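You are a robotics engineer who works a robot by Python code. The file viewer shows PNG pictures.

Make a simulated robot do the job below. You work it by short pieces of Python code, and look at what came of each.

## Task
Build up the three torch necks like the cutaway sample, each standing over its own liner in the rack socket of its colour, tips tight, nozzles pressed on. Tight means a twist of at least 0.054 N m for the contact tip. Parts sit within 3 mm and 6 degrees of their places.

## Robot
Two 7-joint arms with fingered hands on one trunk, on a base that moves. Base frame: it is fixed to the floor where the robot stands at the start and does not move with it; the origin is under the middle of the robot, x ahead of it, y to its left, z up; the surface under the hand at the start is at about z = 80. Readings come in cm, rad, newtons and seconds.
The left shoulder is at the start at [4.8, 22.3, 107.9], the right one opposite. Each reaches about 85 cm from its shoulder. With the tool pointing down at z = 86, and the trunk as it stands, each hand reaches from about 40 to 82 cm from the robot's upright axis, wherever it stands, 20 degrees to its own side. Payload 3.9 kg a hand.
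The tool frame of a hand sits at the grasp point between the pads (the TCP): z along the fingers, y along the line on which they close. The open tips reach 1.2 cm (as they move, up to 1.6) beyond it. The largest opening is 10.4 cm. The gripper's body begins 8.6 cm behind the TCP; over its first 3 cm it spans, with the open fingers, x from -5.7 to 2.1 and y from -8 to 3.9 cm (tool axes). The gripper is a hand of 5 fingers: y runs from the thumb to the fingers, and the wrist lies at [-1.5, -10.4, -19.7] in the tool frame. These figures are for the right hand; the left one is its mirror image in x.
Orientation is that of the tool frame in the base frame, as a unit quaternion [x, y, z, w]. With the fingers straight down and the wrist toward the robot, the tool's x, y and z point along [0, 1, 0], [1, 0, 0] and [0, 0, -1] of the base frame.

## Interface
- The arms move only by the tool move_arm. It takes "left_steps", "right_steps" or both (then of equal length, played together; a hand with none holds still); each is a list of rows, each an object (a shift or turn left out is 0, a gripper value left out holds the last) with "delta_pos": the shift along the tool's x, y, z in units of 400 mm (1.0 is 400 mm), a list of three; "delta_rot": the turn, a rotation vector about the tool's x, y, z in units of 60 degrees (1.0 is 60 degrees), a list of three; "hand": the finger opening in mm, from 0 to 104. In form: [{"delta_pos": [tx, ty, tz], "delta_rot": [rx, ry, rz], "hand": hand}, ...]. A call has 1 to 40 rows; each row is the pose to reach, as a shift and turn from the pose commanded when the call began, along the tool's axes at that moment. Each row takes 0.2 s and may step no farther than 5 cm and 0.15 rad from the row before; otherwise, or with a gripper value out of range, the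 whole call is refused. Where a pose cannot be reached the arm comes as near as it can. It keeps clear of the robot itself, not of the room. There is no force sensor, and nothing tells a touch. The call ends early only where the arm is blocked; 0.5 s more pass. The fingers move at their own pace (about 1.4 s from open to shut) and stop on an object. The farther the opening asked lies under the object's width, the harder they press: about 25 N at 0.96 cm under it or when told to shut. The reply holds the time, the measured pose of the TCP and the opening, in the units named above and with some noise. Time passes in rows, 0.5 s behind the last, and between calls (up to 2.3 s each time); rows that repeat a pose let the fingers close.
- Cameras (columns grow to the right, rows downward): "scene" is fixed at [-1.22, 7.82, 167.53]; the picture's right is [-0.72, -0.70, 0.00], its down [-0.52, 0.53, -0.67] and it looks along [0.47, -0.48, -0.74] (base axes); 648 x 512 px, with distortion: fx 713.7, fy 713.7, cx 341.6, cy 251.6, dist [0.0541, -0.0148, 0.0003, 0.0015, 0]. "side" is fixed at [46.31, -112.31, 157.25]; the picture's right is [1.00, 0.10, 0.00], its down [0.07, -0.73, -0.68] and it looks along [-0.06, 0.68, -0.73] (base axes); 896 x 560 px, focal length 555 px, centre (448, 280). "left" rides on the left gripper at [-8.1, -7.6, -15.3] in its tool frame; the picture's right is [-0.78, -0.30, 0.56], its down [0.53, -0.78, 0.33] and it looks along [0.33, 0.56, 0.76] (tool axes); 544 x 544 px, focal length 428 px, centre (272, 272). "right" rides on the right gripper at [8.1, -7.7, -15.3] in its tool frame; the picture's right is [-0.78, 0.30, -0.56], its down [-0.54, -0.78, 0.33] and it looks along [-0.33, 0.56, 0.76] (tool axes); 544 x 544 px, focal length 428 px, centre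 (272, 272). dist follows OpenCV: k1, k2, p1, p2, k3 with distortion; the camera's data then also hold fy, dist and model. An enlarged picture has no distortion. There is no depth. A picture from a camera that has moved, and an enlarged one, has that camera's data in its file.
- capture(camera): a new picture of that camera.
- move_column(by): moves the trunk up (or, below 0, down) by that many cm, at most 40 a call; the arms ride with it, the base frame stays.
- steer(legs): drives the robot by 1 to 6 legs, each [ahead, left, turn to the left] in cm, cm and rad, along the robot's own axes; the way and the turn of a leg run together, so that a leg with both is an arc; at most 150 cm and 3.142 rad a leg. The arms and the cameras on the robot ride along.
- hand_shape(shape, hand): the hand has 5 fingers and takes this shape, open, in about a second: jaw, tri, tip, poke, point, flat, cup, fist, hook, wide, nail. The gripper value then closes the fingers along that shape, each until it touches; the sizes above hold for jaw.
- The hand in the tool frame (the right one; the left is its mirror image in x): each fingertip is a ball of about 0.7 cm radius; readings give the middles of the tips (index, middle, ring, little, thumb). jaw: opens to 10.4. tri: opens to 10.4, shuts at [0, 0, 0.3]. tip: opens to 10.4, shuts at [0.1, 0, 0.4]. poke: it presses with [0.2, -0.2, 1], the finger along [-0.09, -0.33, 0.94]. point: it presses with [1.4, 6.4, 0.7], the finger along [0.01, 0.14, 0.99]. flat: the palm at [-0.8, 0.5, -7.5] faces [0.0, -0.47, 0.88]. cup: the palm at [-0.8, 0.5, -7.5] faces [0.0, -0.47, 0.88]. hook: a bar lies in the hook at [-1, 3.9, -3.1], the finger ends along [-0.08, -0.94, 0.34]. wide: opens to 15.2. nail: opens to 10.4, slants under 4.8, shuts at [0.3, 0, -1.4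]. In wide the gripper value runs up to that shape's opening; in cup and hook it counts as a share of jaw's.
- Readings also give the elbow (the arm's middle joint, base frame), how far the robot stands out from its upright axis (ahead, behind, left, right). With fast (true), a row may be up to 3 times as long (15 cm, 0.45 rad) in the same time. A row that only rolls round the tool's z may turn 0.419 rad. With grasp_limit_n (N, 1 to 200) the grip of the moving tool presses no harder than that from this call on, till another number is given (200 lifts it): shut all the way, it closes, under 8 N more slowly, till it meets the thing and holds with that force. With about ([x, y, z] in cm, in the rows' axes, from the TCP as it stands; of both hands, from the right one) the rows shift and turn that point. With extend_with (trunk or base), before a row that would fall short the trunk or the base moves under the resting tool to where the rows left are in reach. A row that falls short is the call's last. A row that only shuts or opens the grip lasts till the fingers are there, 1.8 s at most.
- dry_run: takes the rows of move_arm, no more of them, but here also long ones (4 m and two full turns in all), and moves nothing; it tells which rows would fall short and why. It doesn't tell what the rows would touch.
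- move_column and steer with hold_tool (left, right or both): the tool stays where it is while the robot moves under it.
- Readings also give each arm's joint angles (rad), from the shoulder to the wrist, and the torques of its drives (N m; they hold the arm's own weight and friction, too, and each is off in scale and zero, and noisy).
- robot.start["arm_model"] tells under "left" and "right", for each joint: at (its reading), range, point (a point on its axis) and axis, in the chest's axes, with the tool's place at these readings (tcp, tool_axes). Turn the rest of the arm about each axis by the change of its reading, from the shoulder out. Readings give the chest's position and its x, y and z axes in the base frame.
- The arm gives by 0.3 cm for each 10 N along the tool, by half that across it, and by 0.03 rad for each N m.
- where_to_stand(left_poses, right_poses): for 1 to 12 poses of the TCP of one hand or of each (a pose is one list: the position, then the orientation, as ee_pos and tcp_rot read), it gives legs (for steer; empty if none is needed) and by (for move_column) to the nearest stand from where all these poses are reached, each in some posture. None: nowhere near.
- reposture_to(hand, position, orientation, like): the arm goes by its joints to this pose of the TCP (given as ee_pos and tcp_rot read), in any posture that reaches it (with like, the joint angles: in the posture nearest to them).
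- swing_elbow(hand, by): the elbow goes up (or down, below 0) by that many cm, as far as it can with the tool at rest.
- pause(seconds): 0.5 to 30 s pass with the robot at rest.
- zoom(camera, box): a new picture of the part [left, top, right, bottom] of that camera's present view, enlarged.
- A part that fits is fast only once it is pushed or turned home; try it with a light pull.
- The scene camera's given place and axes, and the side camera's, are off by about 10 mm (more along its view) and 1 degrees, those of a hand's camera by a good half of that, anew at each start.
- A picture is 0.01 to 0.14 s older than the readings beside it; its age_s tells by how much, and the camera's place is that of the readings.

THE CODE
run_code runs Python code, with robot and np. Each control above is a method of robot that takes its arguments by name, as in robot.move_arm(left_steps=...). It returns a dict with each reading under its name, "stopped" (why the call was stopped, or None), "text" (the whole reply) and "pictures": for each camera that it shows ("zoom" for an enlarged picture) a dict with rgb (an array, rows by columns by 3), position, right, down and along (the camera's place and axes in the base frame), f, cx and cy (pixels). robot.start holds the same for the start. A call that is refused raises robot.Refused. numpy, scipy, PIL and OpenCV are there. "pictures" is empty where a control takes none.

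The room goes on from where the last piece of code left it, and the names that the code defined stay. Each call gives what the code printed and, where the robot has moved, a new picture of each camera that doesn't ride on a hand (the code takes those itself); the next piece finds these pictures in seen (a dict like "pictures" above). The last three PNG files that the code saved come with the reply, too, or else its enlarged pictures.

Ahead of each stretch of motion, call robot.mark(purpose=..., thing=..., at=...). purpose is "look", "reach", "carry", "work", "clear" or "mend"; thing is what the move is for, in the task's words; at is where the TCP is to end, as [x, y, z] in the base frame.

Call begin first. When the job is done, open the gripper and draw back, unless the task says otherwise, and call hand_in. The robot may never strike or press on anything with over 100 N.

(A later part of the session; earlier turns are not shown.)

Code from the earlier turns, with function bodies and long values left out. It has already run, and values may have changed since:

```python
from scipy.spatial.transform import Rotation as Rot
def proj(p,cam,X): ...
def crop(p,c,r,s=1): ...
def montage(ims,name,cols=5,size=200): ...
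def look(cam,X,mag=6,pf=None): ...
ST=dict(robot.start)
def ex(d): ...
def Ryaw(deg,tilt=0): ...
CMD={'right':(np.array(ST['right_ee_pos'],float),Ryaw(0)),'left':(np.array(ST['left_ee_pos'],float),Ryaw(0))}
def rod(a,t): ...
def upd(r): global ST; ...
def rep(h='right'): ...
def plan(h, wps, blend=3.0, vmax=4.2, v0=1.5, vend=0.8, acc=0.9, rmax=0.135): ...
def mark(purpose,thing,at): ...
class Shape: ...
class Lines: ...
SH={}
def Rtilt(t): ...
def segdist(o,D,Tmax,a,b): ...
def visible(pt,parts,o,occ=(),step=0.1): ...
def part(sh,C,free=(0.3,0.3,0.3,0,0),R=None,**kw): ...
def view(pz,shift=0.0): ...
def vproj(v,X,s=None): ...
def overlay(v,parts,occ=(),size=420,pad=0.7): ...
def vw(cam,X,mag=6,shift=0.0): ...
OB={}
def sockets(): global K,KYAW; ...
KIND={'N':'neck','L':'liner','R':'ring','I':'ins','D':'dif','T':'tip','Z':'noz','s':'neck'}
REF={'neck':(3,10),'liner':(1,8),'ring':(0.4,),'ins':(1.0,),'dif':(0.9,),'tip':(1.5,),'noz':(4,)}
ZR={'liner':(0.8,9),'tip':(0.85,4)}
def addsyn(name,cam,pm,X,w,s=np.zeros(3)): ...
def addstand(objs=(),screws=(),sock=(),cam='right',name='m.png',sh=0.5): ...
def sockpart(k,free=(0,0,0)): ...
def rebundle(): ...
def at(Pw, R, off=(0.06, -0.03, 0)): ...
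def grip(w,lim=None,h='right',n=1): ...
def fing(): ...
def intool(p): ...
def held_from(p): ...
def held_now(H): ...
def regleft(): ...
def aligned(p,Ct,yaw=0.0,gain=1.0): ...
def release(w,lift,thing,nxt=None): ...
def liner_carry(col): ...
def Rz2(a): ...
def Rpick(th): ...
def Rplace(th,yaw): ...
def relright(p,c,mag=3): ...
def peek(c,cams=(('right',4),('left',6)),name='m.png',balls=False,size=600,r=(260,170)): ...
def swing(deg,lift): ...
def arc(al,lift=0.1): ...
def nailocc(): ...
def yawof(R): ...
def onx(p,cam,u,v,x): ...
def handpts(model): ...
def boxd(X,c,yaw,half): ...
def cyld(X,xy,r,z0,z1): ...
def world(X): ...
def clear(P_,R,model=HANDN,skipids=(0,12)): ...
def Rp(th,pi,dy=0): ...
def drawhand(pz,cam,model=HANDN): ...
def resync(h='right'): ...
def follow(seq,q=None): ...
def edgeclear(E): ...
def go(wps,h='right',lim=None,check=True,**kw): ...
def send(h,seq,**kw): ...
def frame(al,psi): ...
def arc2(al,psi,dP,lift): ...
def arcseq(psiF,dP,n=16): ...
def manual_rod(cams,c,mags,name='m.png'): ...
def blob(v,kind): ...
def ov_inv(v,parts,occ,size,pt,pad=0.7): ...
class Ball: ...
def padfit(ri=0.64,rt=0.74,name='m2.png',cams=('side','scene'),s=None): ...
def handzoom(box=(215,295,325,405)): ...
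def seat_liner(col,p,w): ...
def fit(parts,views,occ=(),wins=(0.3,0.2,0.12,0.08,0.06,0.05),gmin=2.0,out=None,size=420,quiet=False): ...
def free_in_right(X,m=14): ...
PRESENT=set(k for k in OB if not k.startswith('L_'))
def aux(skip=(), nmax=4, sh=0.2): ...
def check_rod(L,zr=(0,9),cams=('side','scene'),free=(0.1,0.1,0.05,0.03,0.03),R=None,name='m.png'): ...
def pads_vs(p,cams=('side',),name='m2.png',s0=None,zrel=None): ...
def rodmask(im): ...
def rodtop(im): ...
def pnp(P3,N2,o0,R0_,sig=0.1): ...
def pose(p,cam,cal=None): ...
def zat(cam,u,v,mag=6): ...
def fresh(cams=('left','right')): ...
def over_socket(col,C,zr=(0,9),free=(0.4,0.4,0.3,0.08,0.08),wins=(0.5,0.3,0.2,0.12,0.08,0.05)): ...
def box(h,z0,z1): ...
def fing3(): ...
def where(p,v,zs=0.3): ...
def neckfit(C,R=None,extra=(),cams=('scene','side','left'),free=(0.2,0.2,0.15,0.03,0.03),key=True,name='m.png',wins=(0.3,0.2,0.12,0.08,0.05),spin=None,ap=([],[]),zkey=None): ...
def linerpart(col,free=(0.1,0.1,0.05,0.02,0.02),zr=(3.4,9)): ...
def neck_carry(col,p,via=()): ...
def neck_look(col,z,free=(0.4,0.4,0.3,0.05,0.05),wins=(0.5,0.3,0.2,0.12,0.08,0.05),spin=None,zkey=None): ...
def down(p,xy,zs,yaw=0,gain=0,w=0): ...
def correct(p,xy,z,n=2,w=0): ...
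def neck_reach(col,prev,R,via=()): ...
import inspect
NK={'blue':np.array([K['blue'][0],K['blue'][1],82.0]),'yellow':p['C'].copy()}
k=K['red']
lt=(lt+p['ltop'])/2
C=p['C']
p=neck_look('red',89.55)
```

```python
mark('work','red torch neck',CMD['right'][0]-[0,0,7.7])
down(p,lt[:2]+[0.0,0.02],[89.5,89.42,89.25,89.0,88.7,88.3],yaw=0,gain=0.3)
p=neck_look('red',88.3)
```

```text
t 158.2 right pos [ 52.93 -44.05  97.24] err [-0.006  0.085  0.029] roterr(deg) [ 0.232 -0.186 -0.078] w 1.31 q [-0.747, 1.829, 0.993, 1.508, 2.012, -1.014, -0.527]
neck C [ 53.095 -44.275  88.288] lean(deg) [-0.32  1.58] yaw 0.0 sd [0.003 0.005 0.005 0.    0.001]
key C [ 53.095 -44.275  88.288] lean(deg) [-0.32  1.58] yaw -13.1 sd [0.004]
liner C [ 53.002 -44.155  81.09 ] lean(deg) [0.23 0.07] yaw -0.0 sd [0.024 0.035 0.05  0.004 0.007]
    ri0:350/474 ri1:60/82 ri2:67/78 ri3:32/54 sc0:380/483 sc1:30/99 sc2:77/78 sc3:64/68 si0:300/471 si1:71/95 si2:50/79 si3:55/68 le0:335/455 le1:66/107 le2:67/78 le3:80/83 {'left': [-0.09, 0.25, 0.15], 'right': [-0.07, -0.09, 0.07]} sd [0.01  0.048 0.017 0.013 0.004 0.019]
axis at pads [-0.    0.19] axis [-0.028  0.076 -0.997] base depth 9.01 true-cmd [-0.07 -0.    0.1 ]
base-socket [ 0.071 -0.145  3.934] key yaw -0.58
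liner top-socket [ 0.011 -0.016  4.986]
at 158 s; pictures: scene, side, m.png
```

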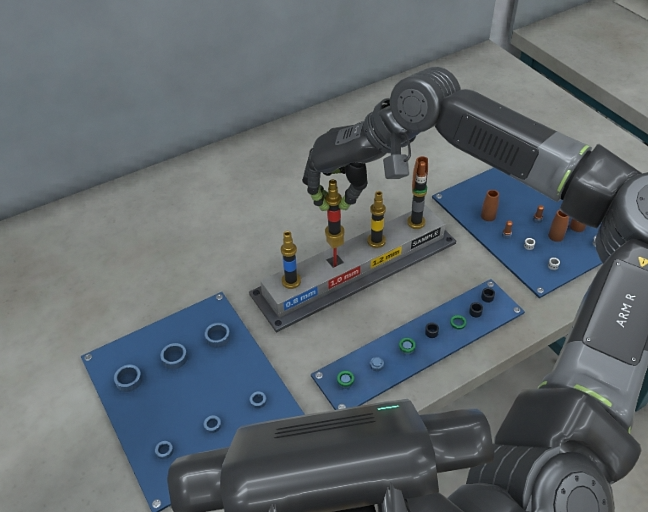

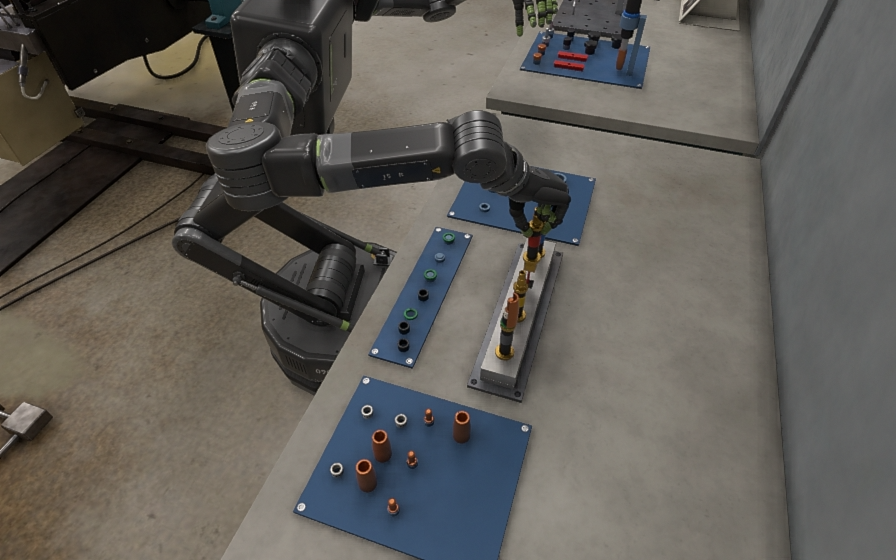

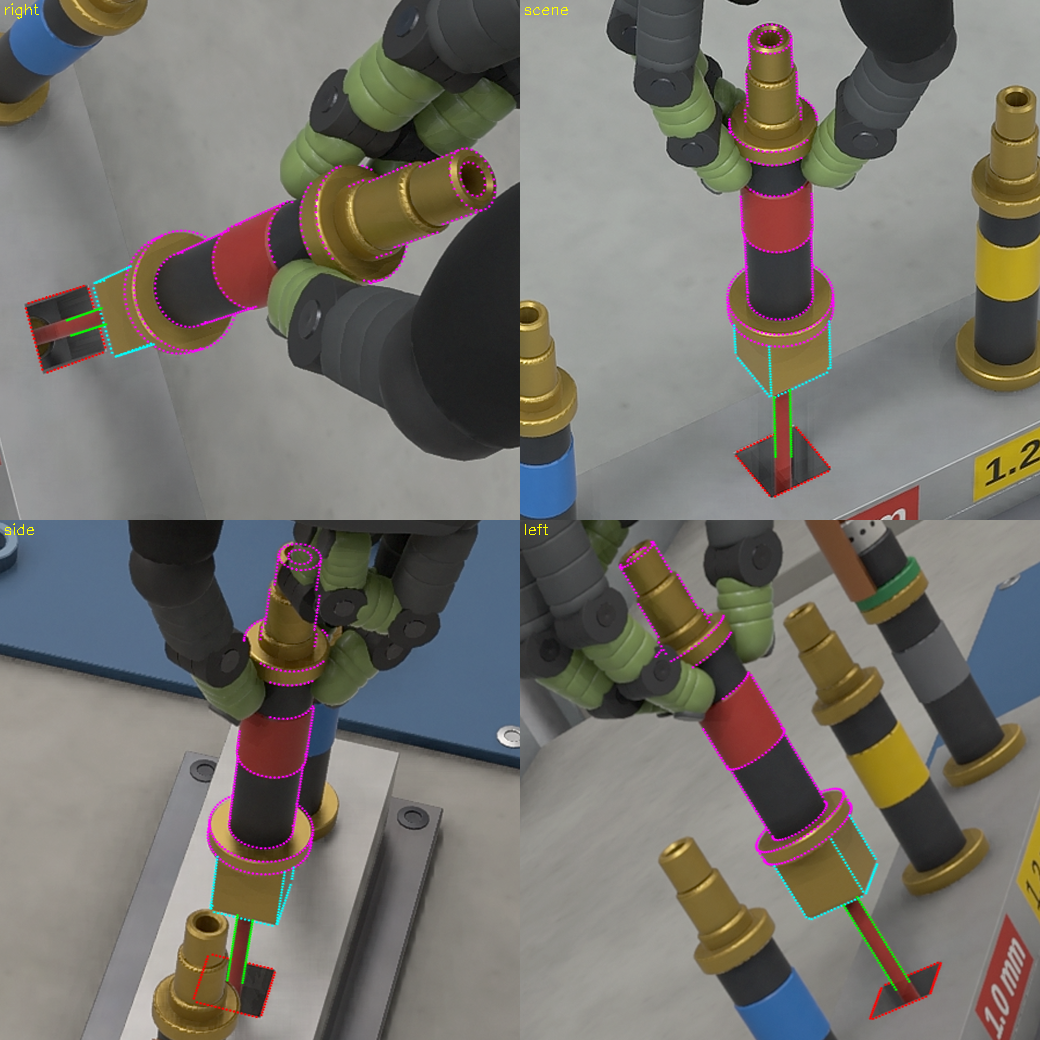

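```python
C=p['C'].copy(); T_=C[:2]+(k[:2]-C[:2])*0.7
send('right',[aligned(p,[C[0]+(T_[0]-C[0])*g,C[1]+(T_[1]-C[1])*g,z],0.3*g,0.55*g)+(0,) for g,z in [(0.25,87.6),(0.55,86.4),(0.85,85.4),(1,84.8),(1,84.53)]]); fresh()
p=neck_look('red',84.5)
```

```text
t 159.7 right pos [ 52.84 -44.14  93.55] err [-0.074  0.029  0.095] roterr(deg) [ 0.016 -0.328  0.003] w 1.28 q [-0.81, 1.812, 0.96, 1.522, 2.039, -0.929, -0.579]
neck C [ 53.025 -44.125  84.519] lean(deg) [-0.45  0.38] yaw 0.0 sd [0.003 0.004 0.005 0.    0.001]
key C [ 53.025 -44.125  84.519] lean(deg) [-0.45  0.38] yaw -10.6 sd [0.004]
    ri0:370/467 ri1:70/76 ri2:41/48 sc0:340/480 sc1:85/100 sc2:45/46 si0:290/467 si1:42/93 si2:25/53 le0:323/455 le1:62/106 le2:44/53 {'left': [-0.09, 0.24, 0.14], 'right': [-0.09, -0.11, -0.18]} sd [0.012 0.058 0.023 0.014 0.005 0.019]
axis at pads [0.04 0.25] axis [-0.034  0.068 -0.997] base depth 8.85 true-cmd [-0.16 -0.08 -0.08]
base-socket [0.001 0.004 0.165] key yaw 1.94
at 160 s; pictures: scene, side, m.png
```

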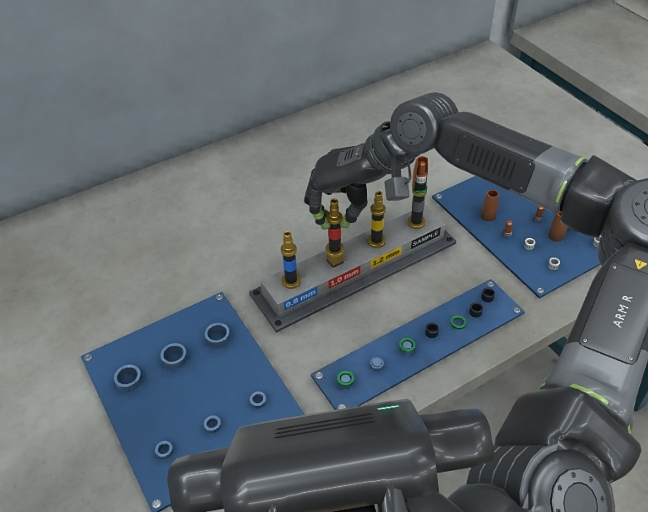

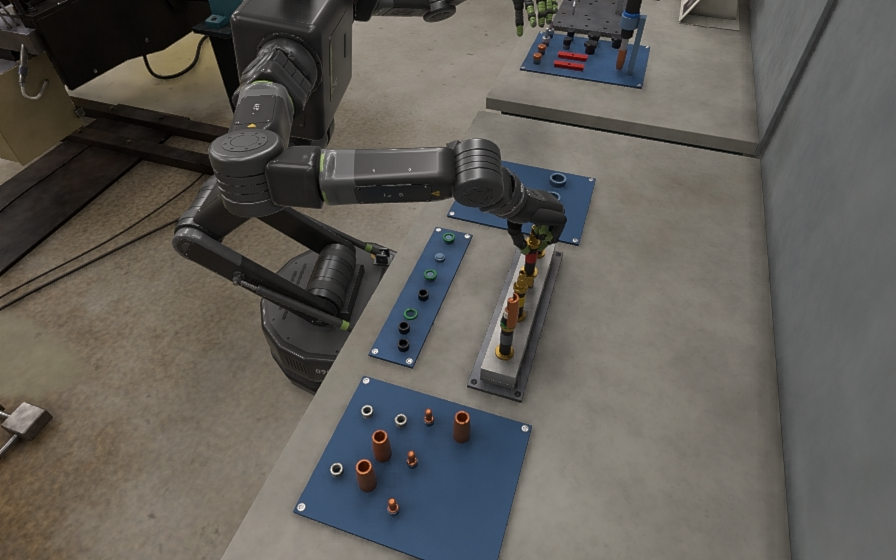

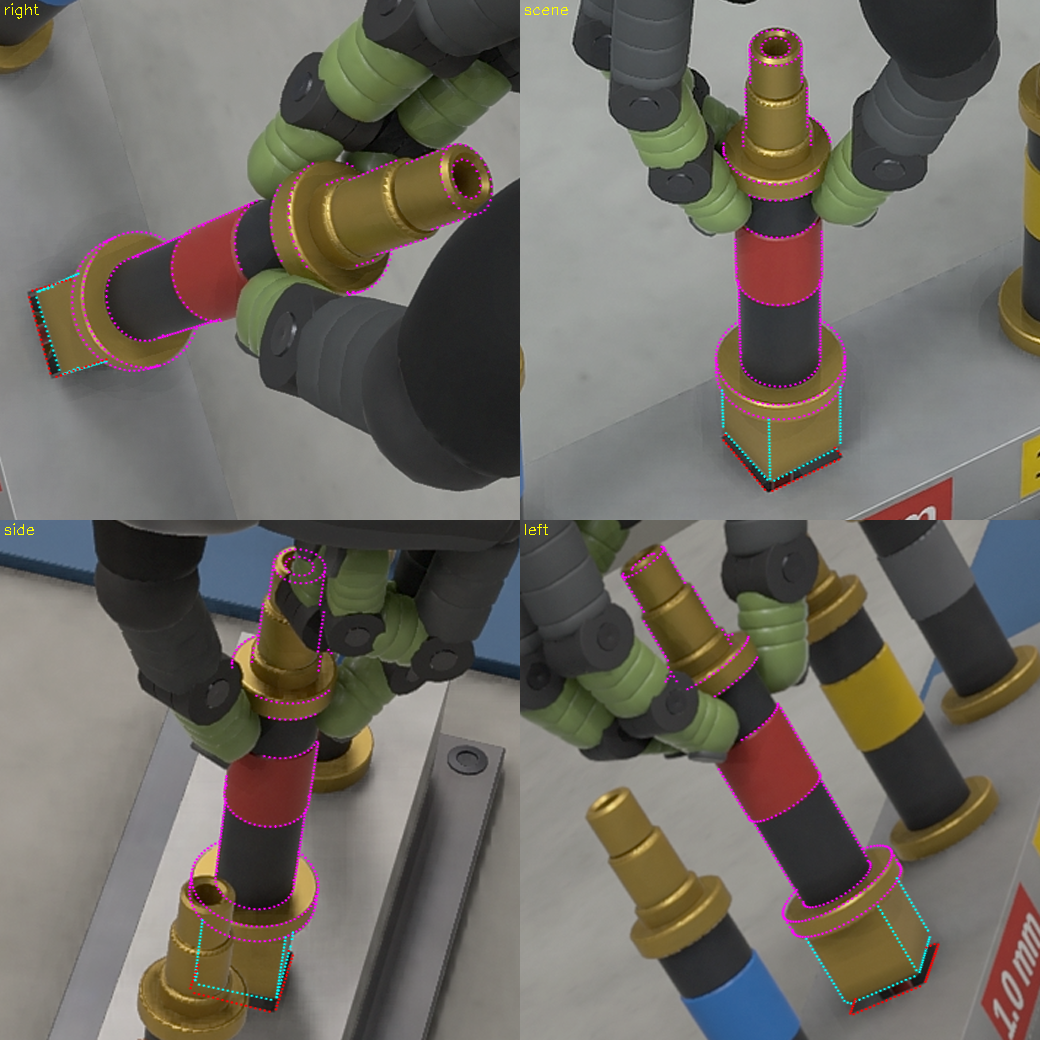

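```python
down(p,k[:2],[84.43,84.32,84.12,83.85],yaw=-1.2,gain=0.3)
p=neck_look('red',83.85,zkey=(0.6,3))
if p['C'][2]<84.1 and np.hypot(*(p['C']-k)[:2])<0.15:
    down(p,k[:2],[83.3,82.7,82.25,81.95,81.8],gain=0.7)
    p=neckfit(np.array([k[0],k[1],81.97]),key=False); print(p['C']-k); NK['red']=p['C'].copy()
```

```text
t 161.0 right pos [ 52.87 -44.06  92.8 ] err [-0.062  0.129  0.013] roterr(deg) [ 0.05  -0.255  0.082] w 1.25 q [-0.813, 1.806, 0.948, 1.532, 2.021, -0.904, -0.553]
neck C [ 53.01  -44.121  83.807] lean(deg) [ 0.11 -0.11] yaw 0.0 sd [0.004 0.006 0.005 0.001 0.001]
key C [ 53.01  -44.121  83.807] lean(deg) [ 0.11 -0.11] yaw -9.7 sd [0.005]
    ri0:385/453 ri1:36/38 ri2:35/39 sc0:317/464 sc1:20/48 sc2:43/44 si0:280/473 si1:15/38 si2:24/52 le0:336/440 le1:37/53 le2:45/45 {'left': [-0.07, 0.14, 0.09], 'right': [-0.06, 0.0, -0.08]} sd [0.012 0.059 0.024 0.014 0.005 0.021]
axis at pads [-0.17  0.12] axis [-0.043  0.07  -0.997] base depth 8.9 true-cmd [-0.12  0.13 -0.06]
base-socket [-0.014  0.008 -0.547] key yaw 2.82
t 162.4 right pos [ 52.81 -43.97  90.95] err [-0.125  0.214  0.17 ] roterr(deg) [ 0.123 -0.44   0.028] w 1.31 q [-0.846, 1.81, 0.909, 1.536, 2.037, -0.841, -0.579]
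neck C [ 53.021 -44.112  82.014] lean(deg) [-0.17  0.24] yaw 0.0 sd [0.006 0.006 0.006 0.001 0.001]
    ri0:390/447 sc0:355/458 si0:234/471 le0:303/441 {'left': [-0.05, -0.06, 0.0], 'right': [-0.11, -0.07, 0.02]} sd [0.014 0.066 0.026 0.016 0.006 0.022]
axis at pads [-0.18  0.2 ] axis [-0.037  0.073 -0.997] base depth 8.95 true-cmd [-0.23  0.15  0.19]
[-0.004  0.018 -2.34 ]
at 162 s; pictures: scene, side, m.png
```

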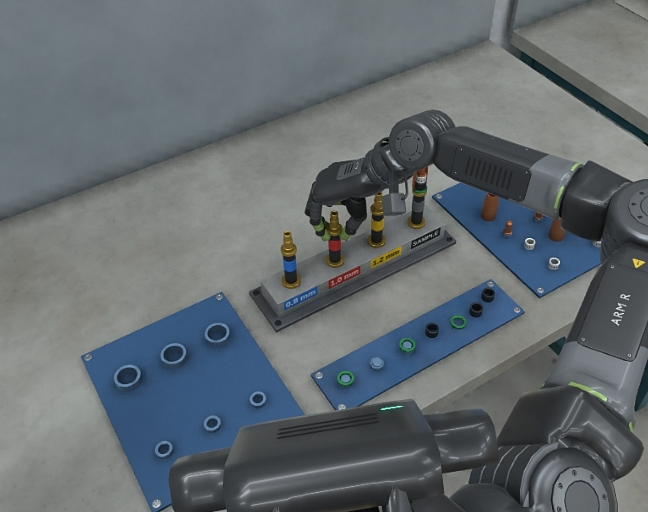

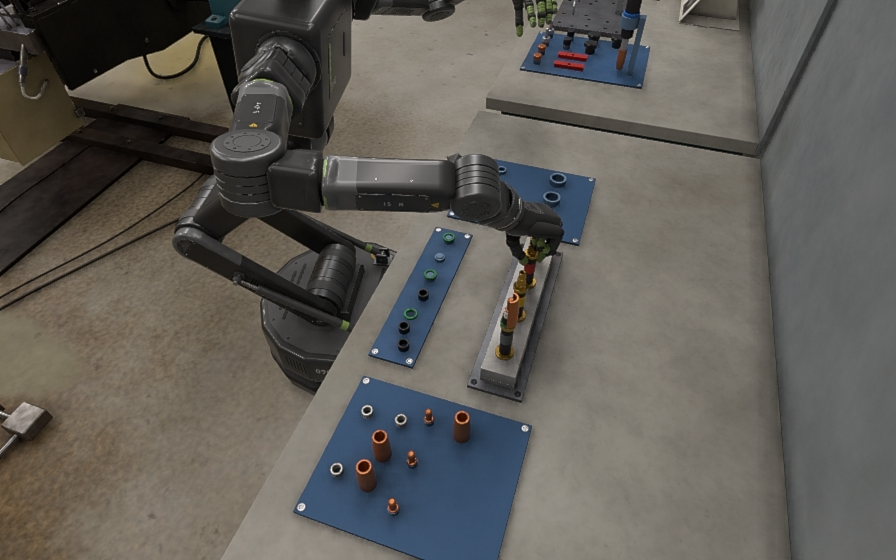

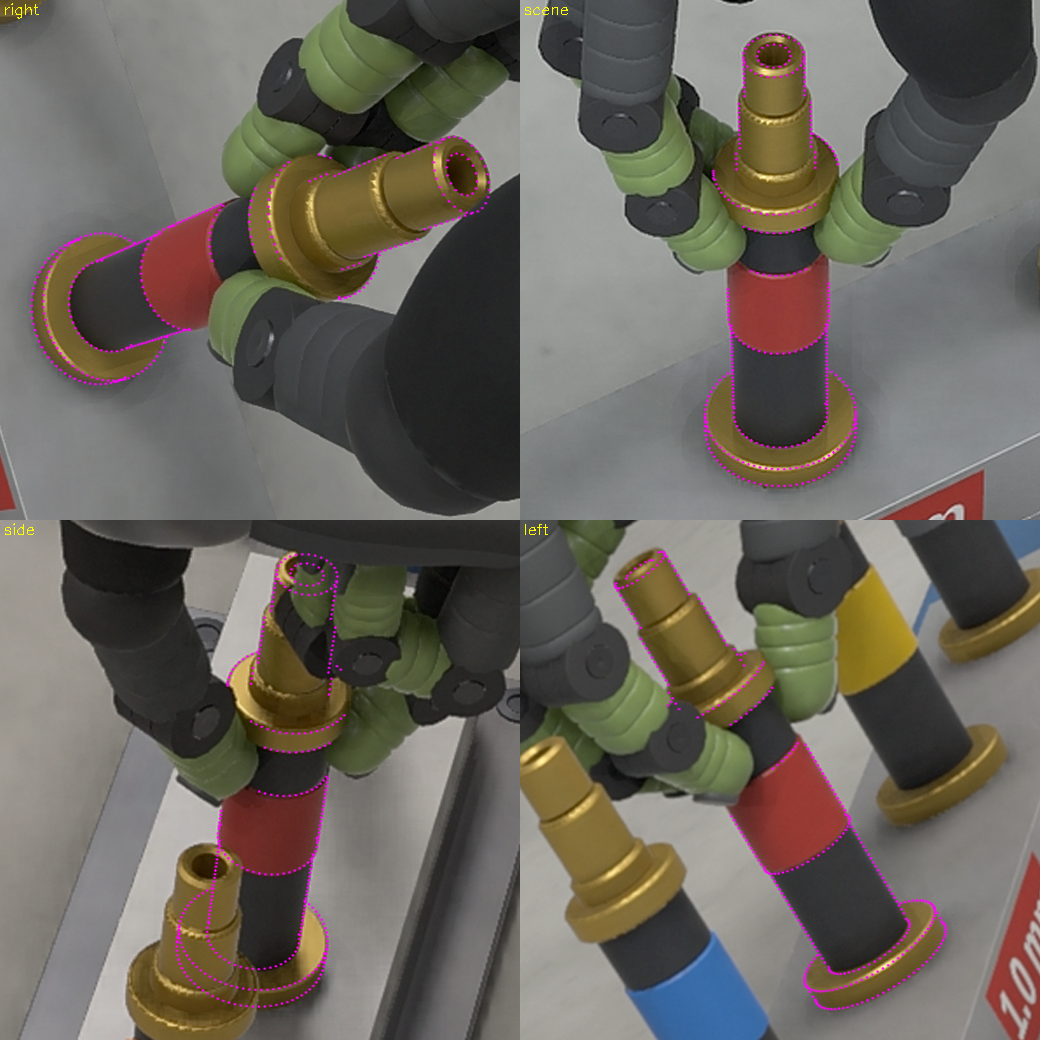

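```python
ims=[]
for n in ['R1','R2','R3','I1']:
    for cam in ('scene','side','left'):
        pz=look(cam,OB[n]+[0,0,0.3],6); ims.append(crop({'rgb':pz['rgb']},proj(pz,cam,OB[n]+[0,0,0.3]),130))
montage(ims,'m.png',3,300)
ims=[]
for n in ['T1','T2','T3','D1','Z1']:
    for cam in ('scene','side'):
        pz=look(cam,OB[n]+[0,0,1.5],6); ims.append(crop({'rgb':pz['rgb']},proj(pz,cam,OB[n]+[0,0,1.5]),130))
for cam in ('scene','side'):
    pz=look(cam,OB['samp']+[0,0,13],6); ims.append(crop({'rgb':pz['rgb']},proj(pz,cam,OB['samp']+[0,0,13]),170))
montage(ims,'m2.png',4,300)
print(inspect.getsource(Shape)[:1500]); print({k_:getattr(v,'__dict__',{}).keys() for k_,v in SH.items()}['ring'], ZR, REF, KIND)
```

```text
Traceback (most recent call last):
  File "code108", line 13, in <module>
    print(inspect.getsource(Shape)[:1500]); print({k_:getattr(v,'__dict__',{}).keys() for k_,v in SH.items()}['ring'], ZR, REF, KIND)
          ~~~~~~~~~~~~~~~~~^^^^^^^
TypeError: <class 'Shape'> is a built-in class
at 162 s; pictures: m.png, m2.png
```

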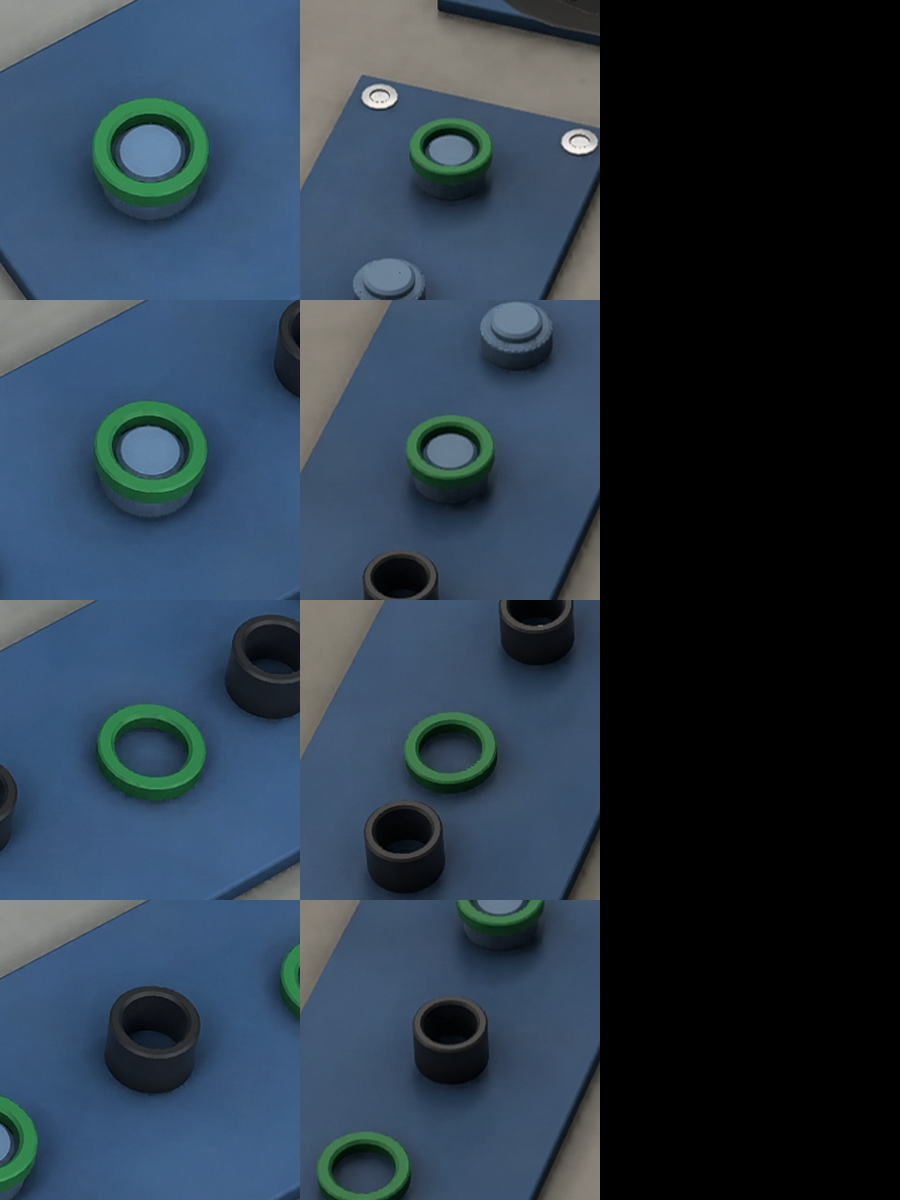

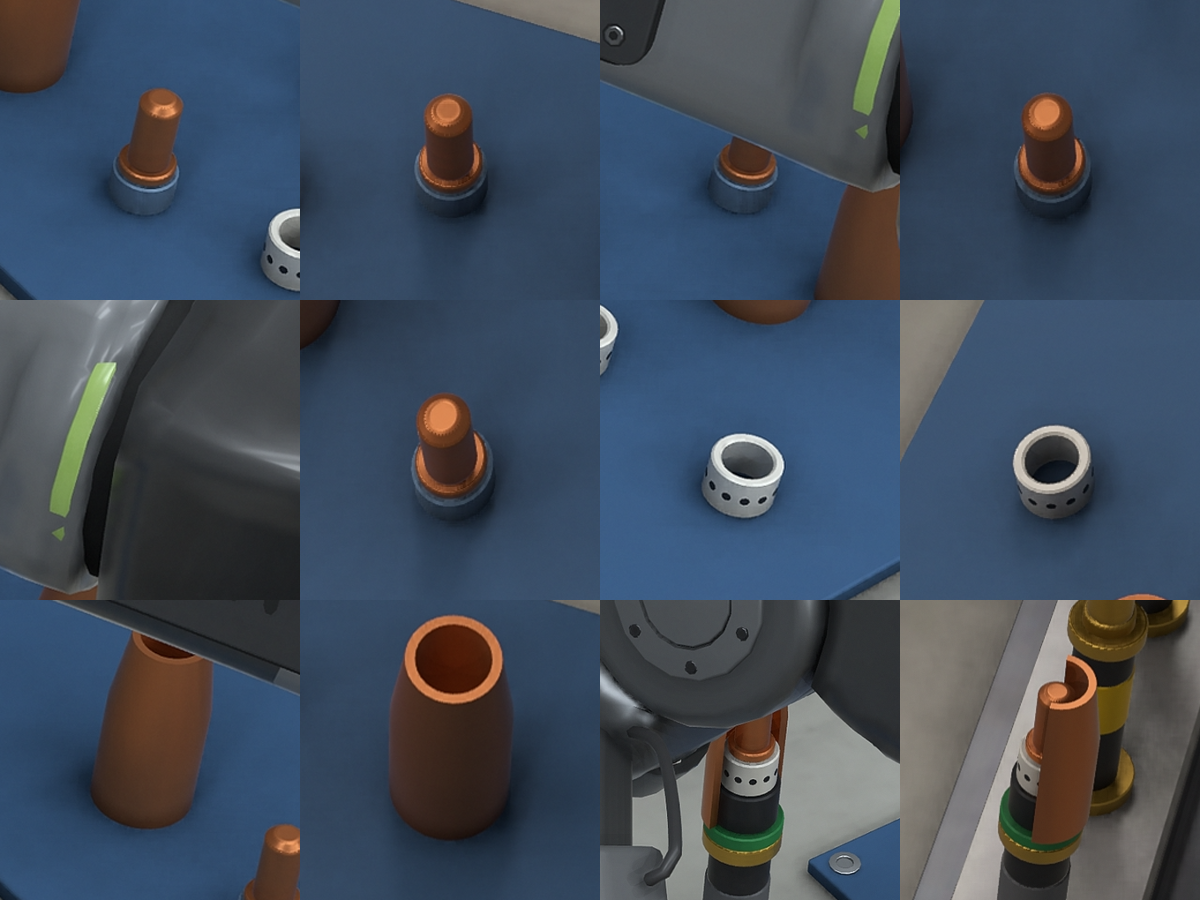

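```python
print(ZR,REF,KIND)
def Rtri(yaw,tx=0.055,ty=0.0):
    # tool orientation whose view of 'up' is (ty,tx,-1)
    R=Ryaw(yaw); u=np.array([ty,tx,-1.]); u/=np.linalg.norm(u); ax=np.cross(u,[0,0,-1.])
    return R@Rot.from_rotvec(ax/ (np.linalg.norm(ax)+1e-12)*np.arccos(-u[2])).as_matrix()
print(Rtri(20).T@[0,0,1])
HT={'ring':0.5,'ins':1.4,'dif':1.2,'tip':3.22,'noz':5.4}
def pfit(kind,C,R=None,extra=(),cams=('scene','side'),free=(0.2,0.2,0.15,0.05,0.05),occ=None,useaux=None,wins=(0.3,0.2,0.12,0.08,0.05),name='m.png',zr=None,mag=None,cz=None,size=440,hs=0.15):
    ims=[]; p=part(kind,C,free,R=R,name=kind)
    if zr: p['zr']=zr
    c=np.array(C)+[0,0,HT[kind]/2 if cz is None else cz]
    v=vw('right',c,mag or (2.6 if kind=='noz' else 4),hs); vs=[v]+[vw(cm,c,6,0.1 if cm=='left' else 0) for cm in cams]
    ap,av=aux(skip=useaux) if useaux is not None else ([],[])
    fit([p]+list(extra)+ap,vs+av,fing3() if occ is None else occ,out=ims,wins=wins,size=size)
    n=len(vs); cr=[ims[0]]+[im[size//4:size-size//4,size//4:size-size//4].copy() if kind!='noz' else im for im in ims[1:n]]
    montage(cr,name,2 if n==4 else n,size+60 if n==4 else size); p['pad']=where(p,v); p['v']=v
    return p
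RR=Rtri(15)
def reach(n,R,gh,off,w,thing,prev=None,lift=6.5,wrel=36,via=(),app=4.0,blend=2.5):
    c0,Rn=CMD['right']; c0=c0.copy(); wps=[]
    if prev: release(wrel,lift,prev)
    if lift: wps.append((c0+[0,0,lift],Rn,max(wrel,w)))
    tg=at(OB[n]+[0,0,gh],R,off); mark('reach',thing,tg)
    wps+=[(np.array(v_[0],float),v_[1],w) for v_ in via]+[(tg+[0,0,app],R,w),(tg,R,w)]
    go(wps,blend=blend,v0=1.0,vend=0.4,acc=0.7); fresh(); return tg
reach('R2',RR,0.25,(0,0.12,0.27),36,'green ring',prev='red torch neck',lift=7.5,via=[((47,-43.3,96.5),Rtri(25))])
p=pfit('ring',OB['R2'],free=(0,0,0),useaux=('R2',)); print(ST['right_fingertips'])
```

```text
{'liner': (0.8, 9), 'tip': (0.85, 4)} {'neck': (3, 10), 'liner': (1, 8), 'ring': (0.4,), 'ins': (1.0,), 'dif': (0.9,), 'tip': (1.5,), 'noz': (4,)} {'N': 'neck', 'L': 'liner', 'R': 'ring', 'I': 'ins', 'D': 'dif', 'T': 'tip', 'Z': 'noz', 's': 'neck'}
[ 0.     0.055 -0.998]
t 164.2 right pos [ 52.97 -43.96  90.76] err [ 0.035  0.224 -0.02 ] roterr(deg) [ 0.077 -0.285  0.026] w 3.52 q [-0.846, 1.81, 0.909, 1.539, 2.035, -0.838, -0.578]
t 168.1 right pos [ 34.99 -41.58  82.11] err [-0.072 -0.012  0.023] roterr(deg) [ 0.273 -0.248 -0.041] w 3.52 q [-0.71, 1.063, 0.853, 2.236, 1.279, -1.023, -0.002]
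    ri0:169/173 sc0:161/175 si0:88/176 ri1:174/174 ri2:30/33 ri3:9/33 {'right': [-0.09, 0.02, 0.03]} sd [0.009 0.004 0.011]
axis at pads [-0.05  0.27] axis [ 0.003  0.06  -0.998] base depth 0.58 true-cmd [-0.16  0.    0.05]
[[0.97, 2.55, 0.44], [-0.77, 2.46, 0.49], [-2.56, -0.73, -5.6], [-3.49, -0.92, -6.21], [0.08, -2.62, 0.3]]
at 168 s; pictures: scene, side, m.png
```

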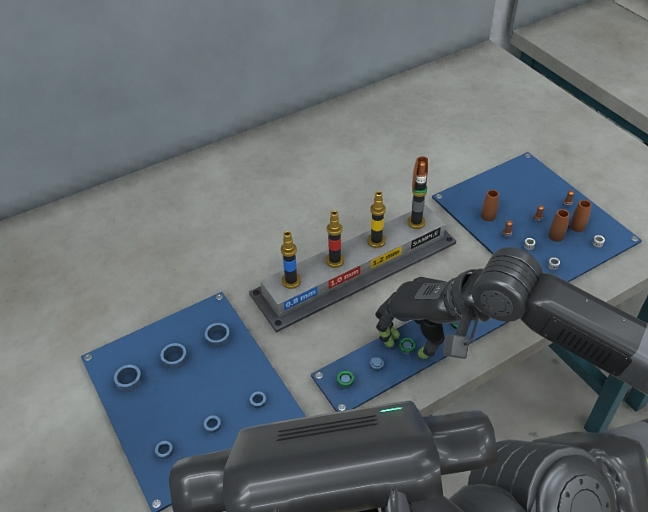

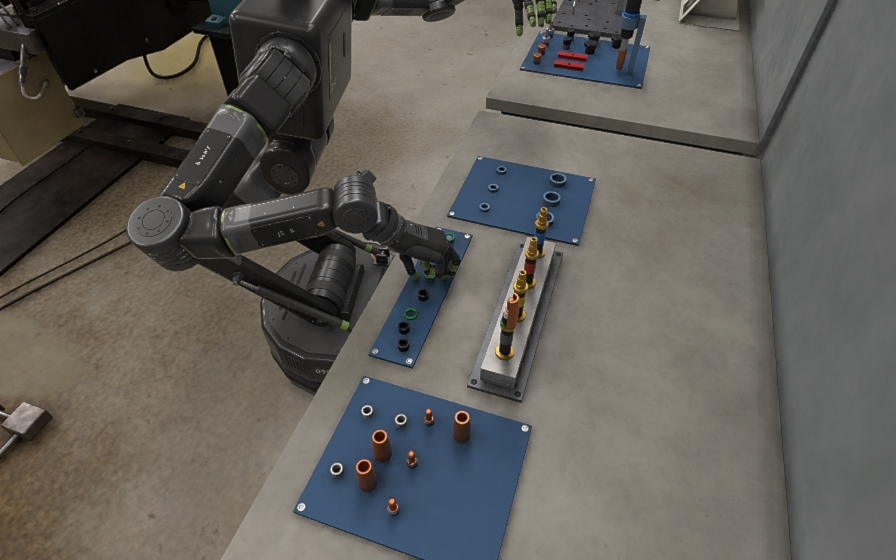

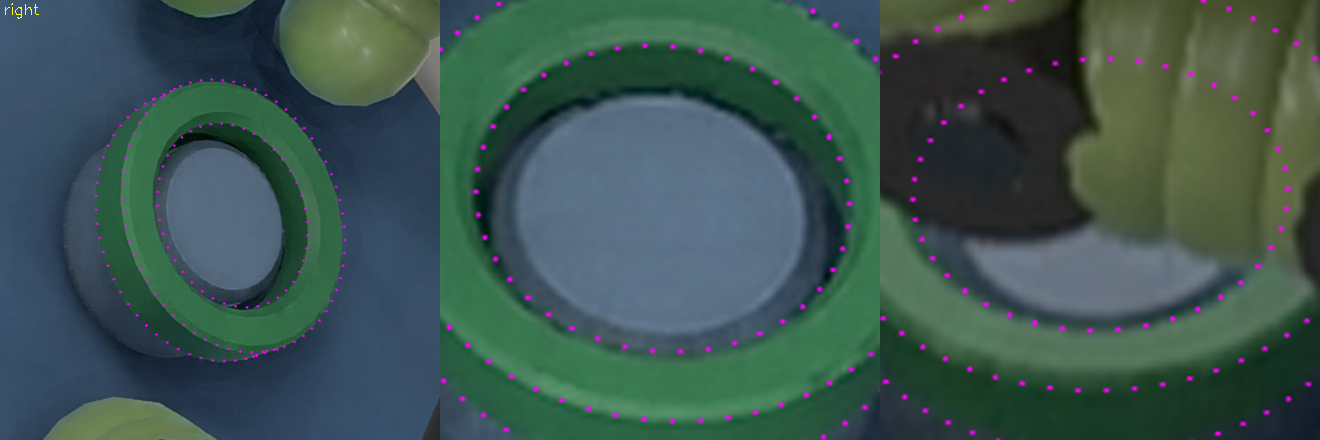

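```python
def pfit(kind,C,R=None,extra=(),cams=('scene','side'),free=(0.2,0.2,0.15,0.05,0.05),occ=None,useaux=None,wins=(0.3,0.2,0.12,0.08,0.05),name='m.png',zr=None,mag=None,cz=None,size=440,hs=0.15):
    ims=[]; p=part(kind,C,free,R=R,name=kind)
    if zr: p['zr']=zr
    c=np.array(C)+[0,0,HT[kind]/2 if cz is None else cz]
    v=vw('right',c,mag or (2.6 if kind=='noz' else 4),hs); vs=[v]+[vw(cm,c,6,0.1 if cm=='left' else 0) for cm in cams]
    ap,av=aux(skip=useaux) if useaux is not None else ([],[])
    fit([p]+list(extra)+ap,vs+av,fing3() if occ is None else occ,out=ims,wins=wins,size=size)
    n=len(vs); montage(ims[:n],name,2 if n==4 else n,size); p['pad']=where(p,v); p['v']=v
    return p
NP={}
def necks_fit(cols=('blue','red','yellow'),zr=(2.3,13.2),name='m2.png'):
    ps=[part('neck',NK[c],(0.05,0.05,0.05,0.015,0.015),name=c,zr=zr) for c in ('blue','red','yellow')]
    vs=[vw(cm,NK[c]+[0,0,7.5],6,0.1 if cm=='left' else 0) for c in cols for cm in ('scene','side','left')]
    for i,v in enumerate(vs): v['only']=(cols[i//3],)
    ims=[]; fit(ps,vs,(),out=ims,wins=(0.2,0.12,0.08,0.05)); montage(ims,name,3,380)
    for q in ps:
        if q['name'] in cols: NP[q['name']]=(q['C'].copy(),q['R'].copy()); print(q['name'],'top-socket',(q['C']+13*q['R'][:,2]-K[q['name']]).round(3))
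necks_fit()
grip(0,8); fresh(); print(ST['right_fingertips'])
p=pfit('ring',OB['R2'],useaux=('R2',))
```

```text
blue C [ 54.717 -36.283  82.006] lean(deg) [ 0.15 -0.23] yaw 0.0 sd [0.006 0.009 0.004 0.001 0.001]
red C [ 53.007 -44.081  82.007] lean(deg) [ 0.14 -0.25] yaw 0.0 sd [0.006 0.009 0.004 0.001 0.001]
yellow C [ 51.279 -51.872  82.007] lean(deg) [ 0.14 -0.25] yaw 0.0 sd [0.006 0.01  0.004 0.001 0.001]
    sc0:466/585 si0:315/450 le0:439/573 sc1:467/587 si1:345/467 le1:428/575 sc2:456/587 si2:316/583 le2:420/576 {'left': [-0.11, 0.05, 0.12]} sd [0.007 0.034 0.013]
blue top-socket [ 0.001 -0.004 10.654]
red top-socket [ 0.015 -0.009 10.653]
yellow top-socket [ 0.014 -0.009 10.654]
t 169.7 right pos [ 35.01 -41.55  82.08] err [-0.052  0.018 -0.007] roterr(deg) [ 0.273 -0.248 -0.041] w 1.7 q [-0.71, 1.063, 0.852, 2.236, 1.279, -1.023, 0.0]
[[0.97, 1.26, 0.41], [-0.87, 1.51, 0.37], [-2.56, -0.71, -6.01], [-3.51, -0.83, -6.65], [-0.02, -1.85, 0.33]]
ring C [ 35.056 -41.58   81.643] lean(deg) [-1.74 -1.62] yaw -0.0 sd [0.014 0.011 0.01  0.017 0.012]
    ri0:89/92 sc0:66/98 si0:47/98 ri1:100/174 ri2:33/33 ri3:33/33 {'right': [-0.12, 0.01, 0.01]} sd [0.012 0.006 0.014]
axis at pads [-0.08  0.13] axis [-0.016  0.024 -1.   ] base depth 0.45 true-cmd [-0.17  0.02  0.  ]
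at 170 s; pictures: scene, side, m2.png, m.png
```

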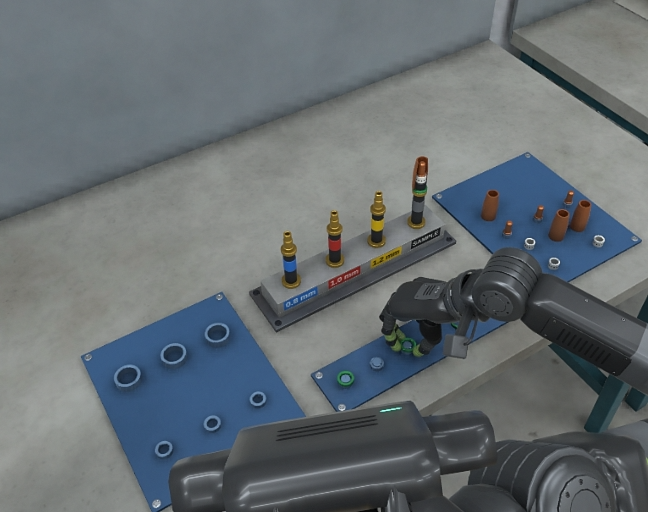

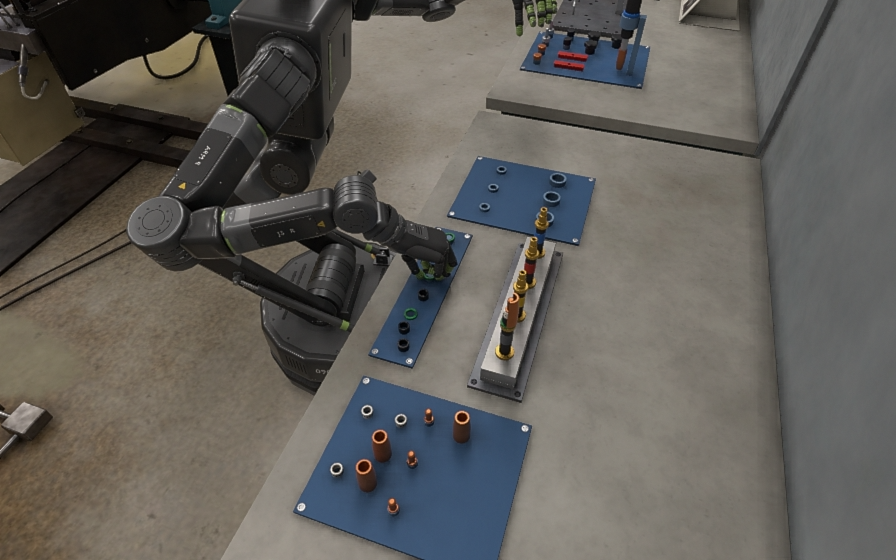

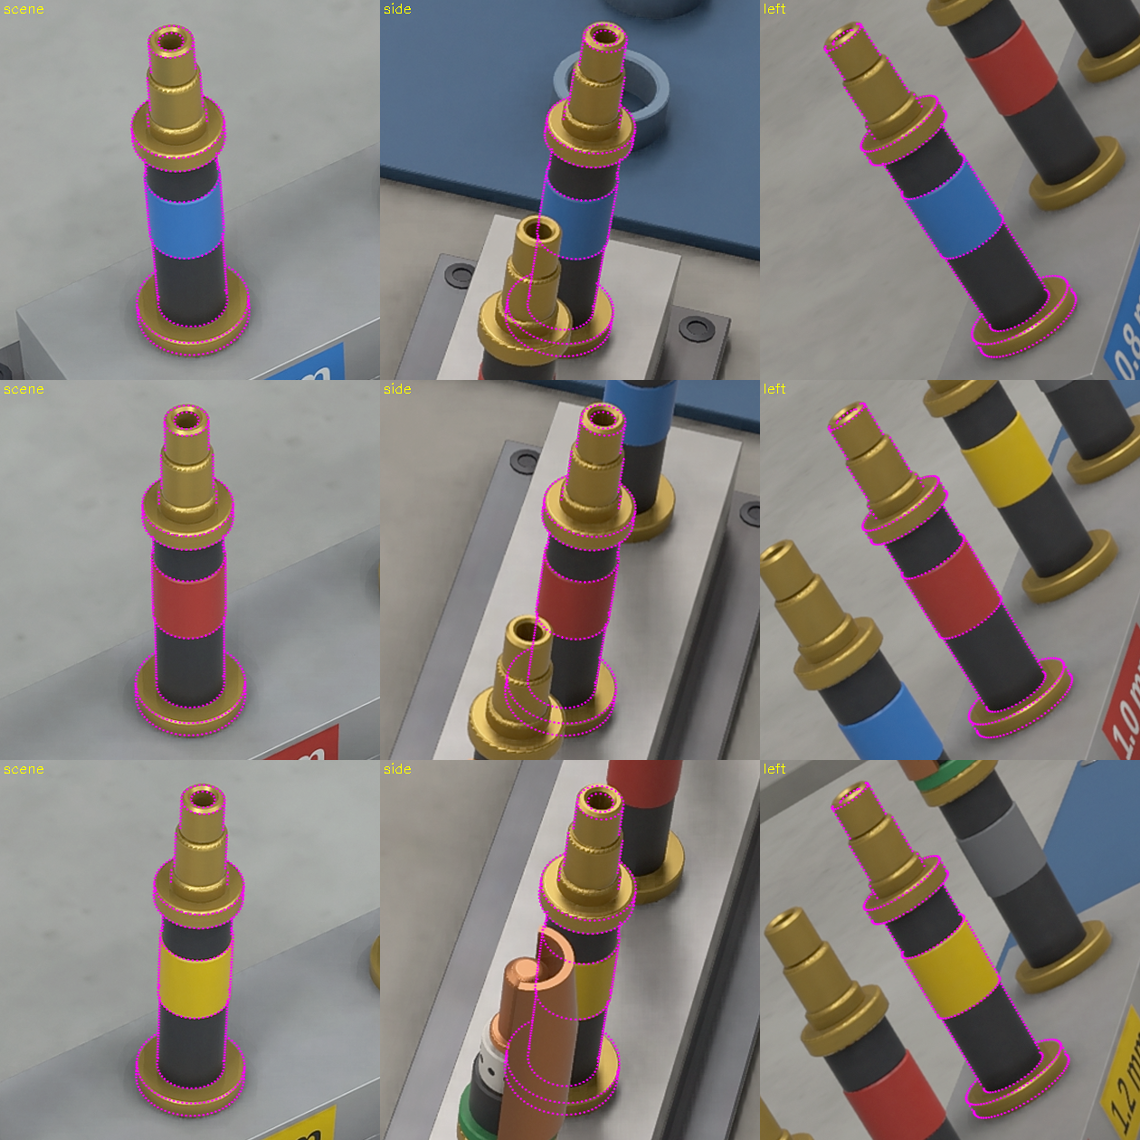

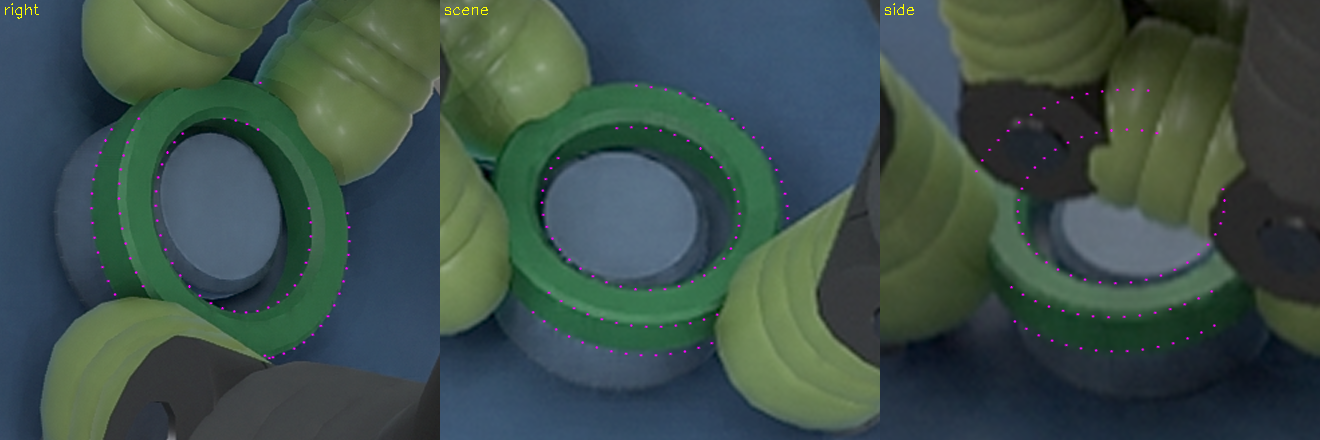

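```python
TOP={c:np.array([K[c][0]+0.01,K[c][1]-0.007,95.005]) for c in K}
STACK={c:[] for c in K}
SEAT={'ring':92.005,'ins':92.505,'dif':93.905,'tip':94.245,'noz':92.505}
def axis_at(col,z):
    C,R=NP[col]; return C+R[:,2]*(z-C[2])/R[2,2]
def statics(col,zr=(5,13.2)):
    C,R=NP[col]; ps=[part('neck',C,(0,0,0),R=R,name='neck',zr=zr)]
    for kind,c_ in STACK[col]:
        q=part(kind,c_,(0,0,0),name='s_'+kind)
        if kind in ZR: q['zr']=ZR[kind]
        ps.append(q)
    return ps
def plook(kind,col,z,R=None,free=(0.3,0.3,0.25,0.06,0.06),wins=(0.4,0.25,0.15,0.1,0.07,0.05),xy=None,**kw):
    a=axis_at(col,z); c=a.copy()
    if xy is not None: c[:2]=xy
    p=pfit(kind,c,R=R,extra=statics(col),cams=('scene','side','left'),free=free,wins=wins,size=520,mag=kw.pop('mag',3.2),cz=kw.pop('cz',-0.3 if z>94 else 1.0),**kw)
    p['off']=p['C']-axis_at(col,p['C'][2]); print('off axis',p['off'][:2].round(3),'z',p['C'][2].round(3),'above seat',(p['C'][2]-SEAT[kind]).round(3)); return p
def carry(kind,col,p,thing,lift=2.0,zs=95.4,zv=97.0,via=(),yaw=0.0,gain=0.6,back=5.0,vmax=3.8):
    C=p['C']; t=TOP[col]; wf=aligned(p,[t[0],t[1],zs],yaw,gain); mark('carry',thing,wf[0]-[0,0,zs-SEAT[kind]])
    last=np.array(via[-1][0][:2]) if via else C[:2]; d=last-t[:2]; d/=np.linalg.norm(d)
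    wps=[aligned(p,C+[0,0,lift],gain=0)]+[aligned(p,v_[0],yaw*v_[1],gain) for v_ in via]
    wps+=[aligned(p,[t[0]+d[0]*back,t[1]+d[1]*back,zv],yaw*0.9,gain),aligned(p,[t[0],t[1],zv],yaw,gain),wf]
    go(wps,blend=2.5,v0=0.6,vend=0.35,acc=0.6,vmax=vmax); print(ST['right_fingertips']); fresh()
PRESENT.discard('R2')
carry('ring','red',p,'green ring')
p=plook('ring','red',95.4)
```

```text
t 173.2 right pos [ 53.02 -44.13  95.81] err [-0.029 -0.013 -0.033] roterr(deg) [-0.051 -0.157 -0.065] w 1.66 q [-0.642, 1.834, 0.836, 1.621, 1.761, -0.922, -0.021]
[[0.97, 1.26, 0.41], [-0.87, 1.51, 0.37], [-2.5, -0.44, -6.54], [-3.71, -0.57, -7.1], [-0.02, -1.85, 0.33]]
ring C [ 53.05  -44.351  95.492] lean(deg) [-0.48 -0.14] yaw -0.0 sd [0.007 0.006 0.006 0.008 0.005]
    ri0:96/102 ri1:229/273 sc0:94/96 sc1:300/339 si0:91/104 si1:273/332 le0:64/68 le1:290/354 {'left': [-0.03, -0.02, 0.06], 'right': [-0.12, -0.15, 0.04]} sd [0.013 0.065 0.022 0.024 0.014 0.04 ]
axis at pads [-0.11  0.12] axis [-0.013  0.027 -1.   ] base depth 0.36 true-cmd [-0.15 -0.16  0.  ]
off axis [ 0.01 -0.21] z 95.492 above seat 3.487
at 173 s; pictures: scene, side, m.png
```

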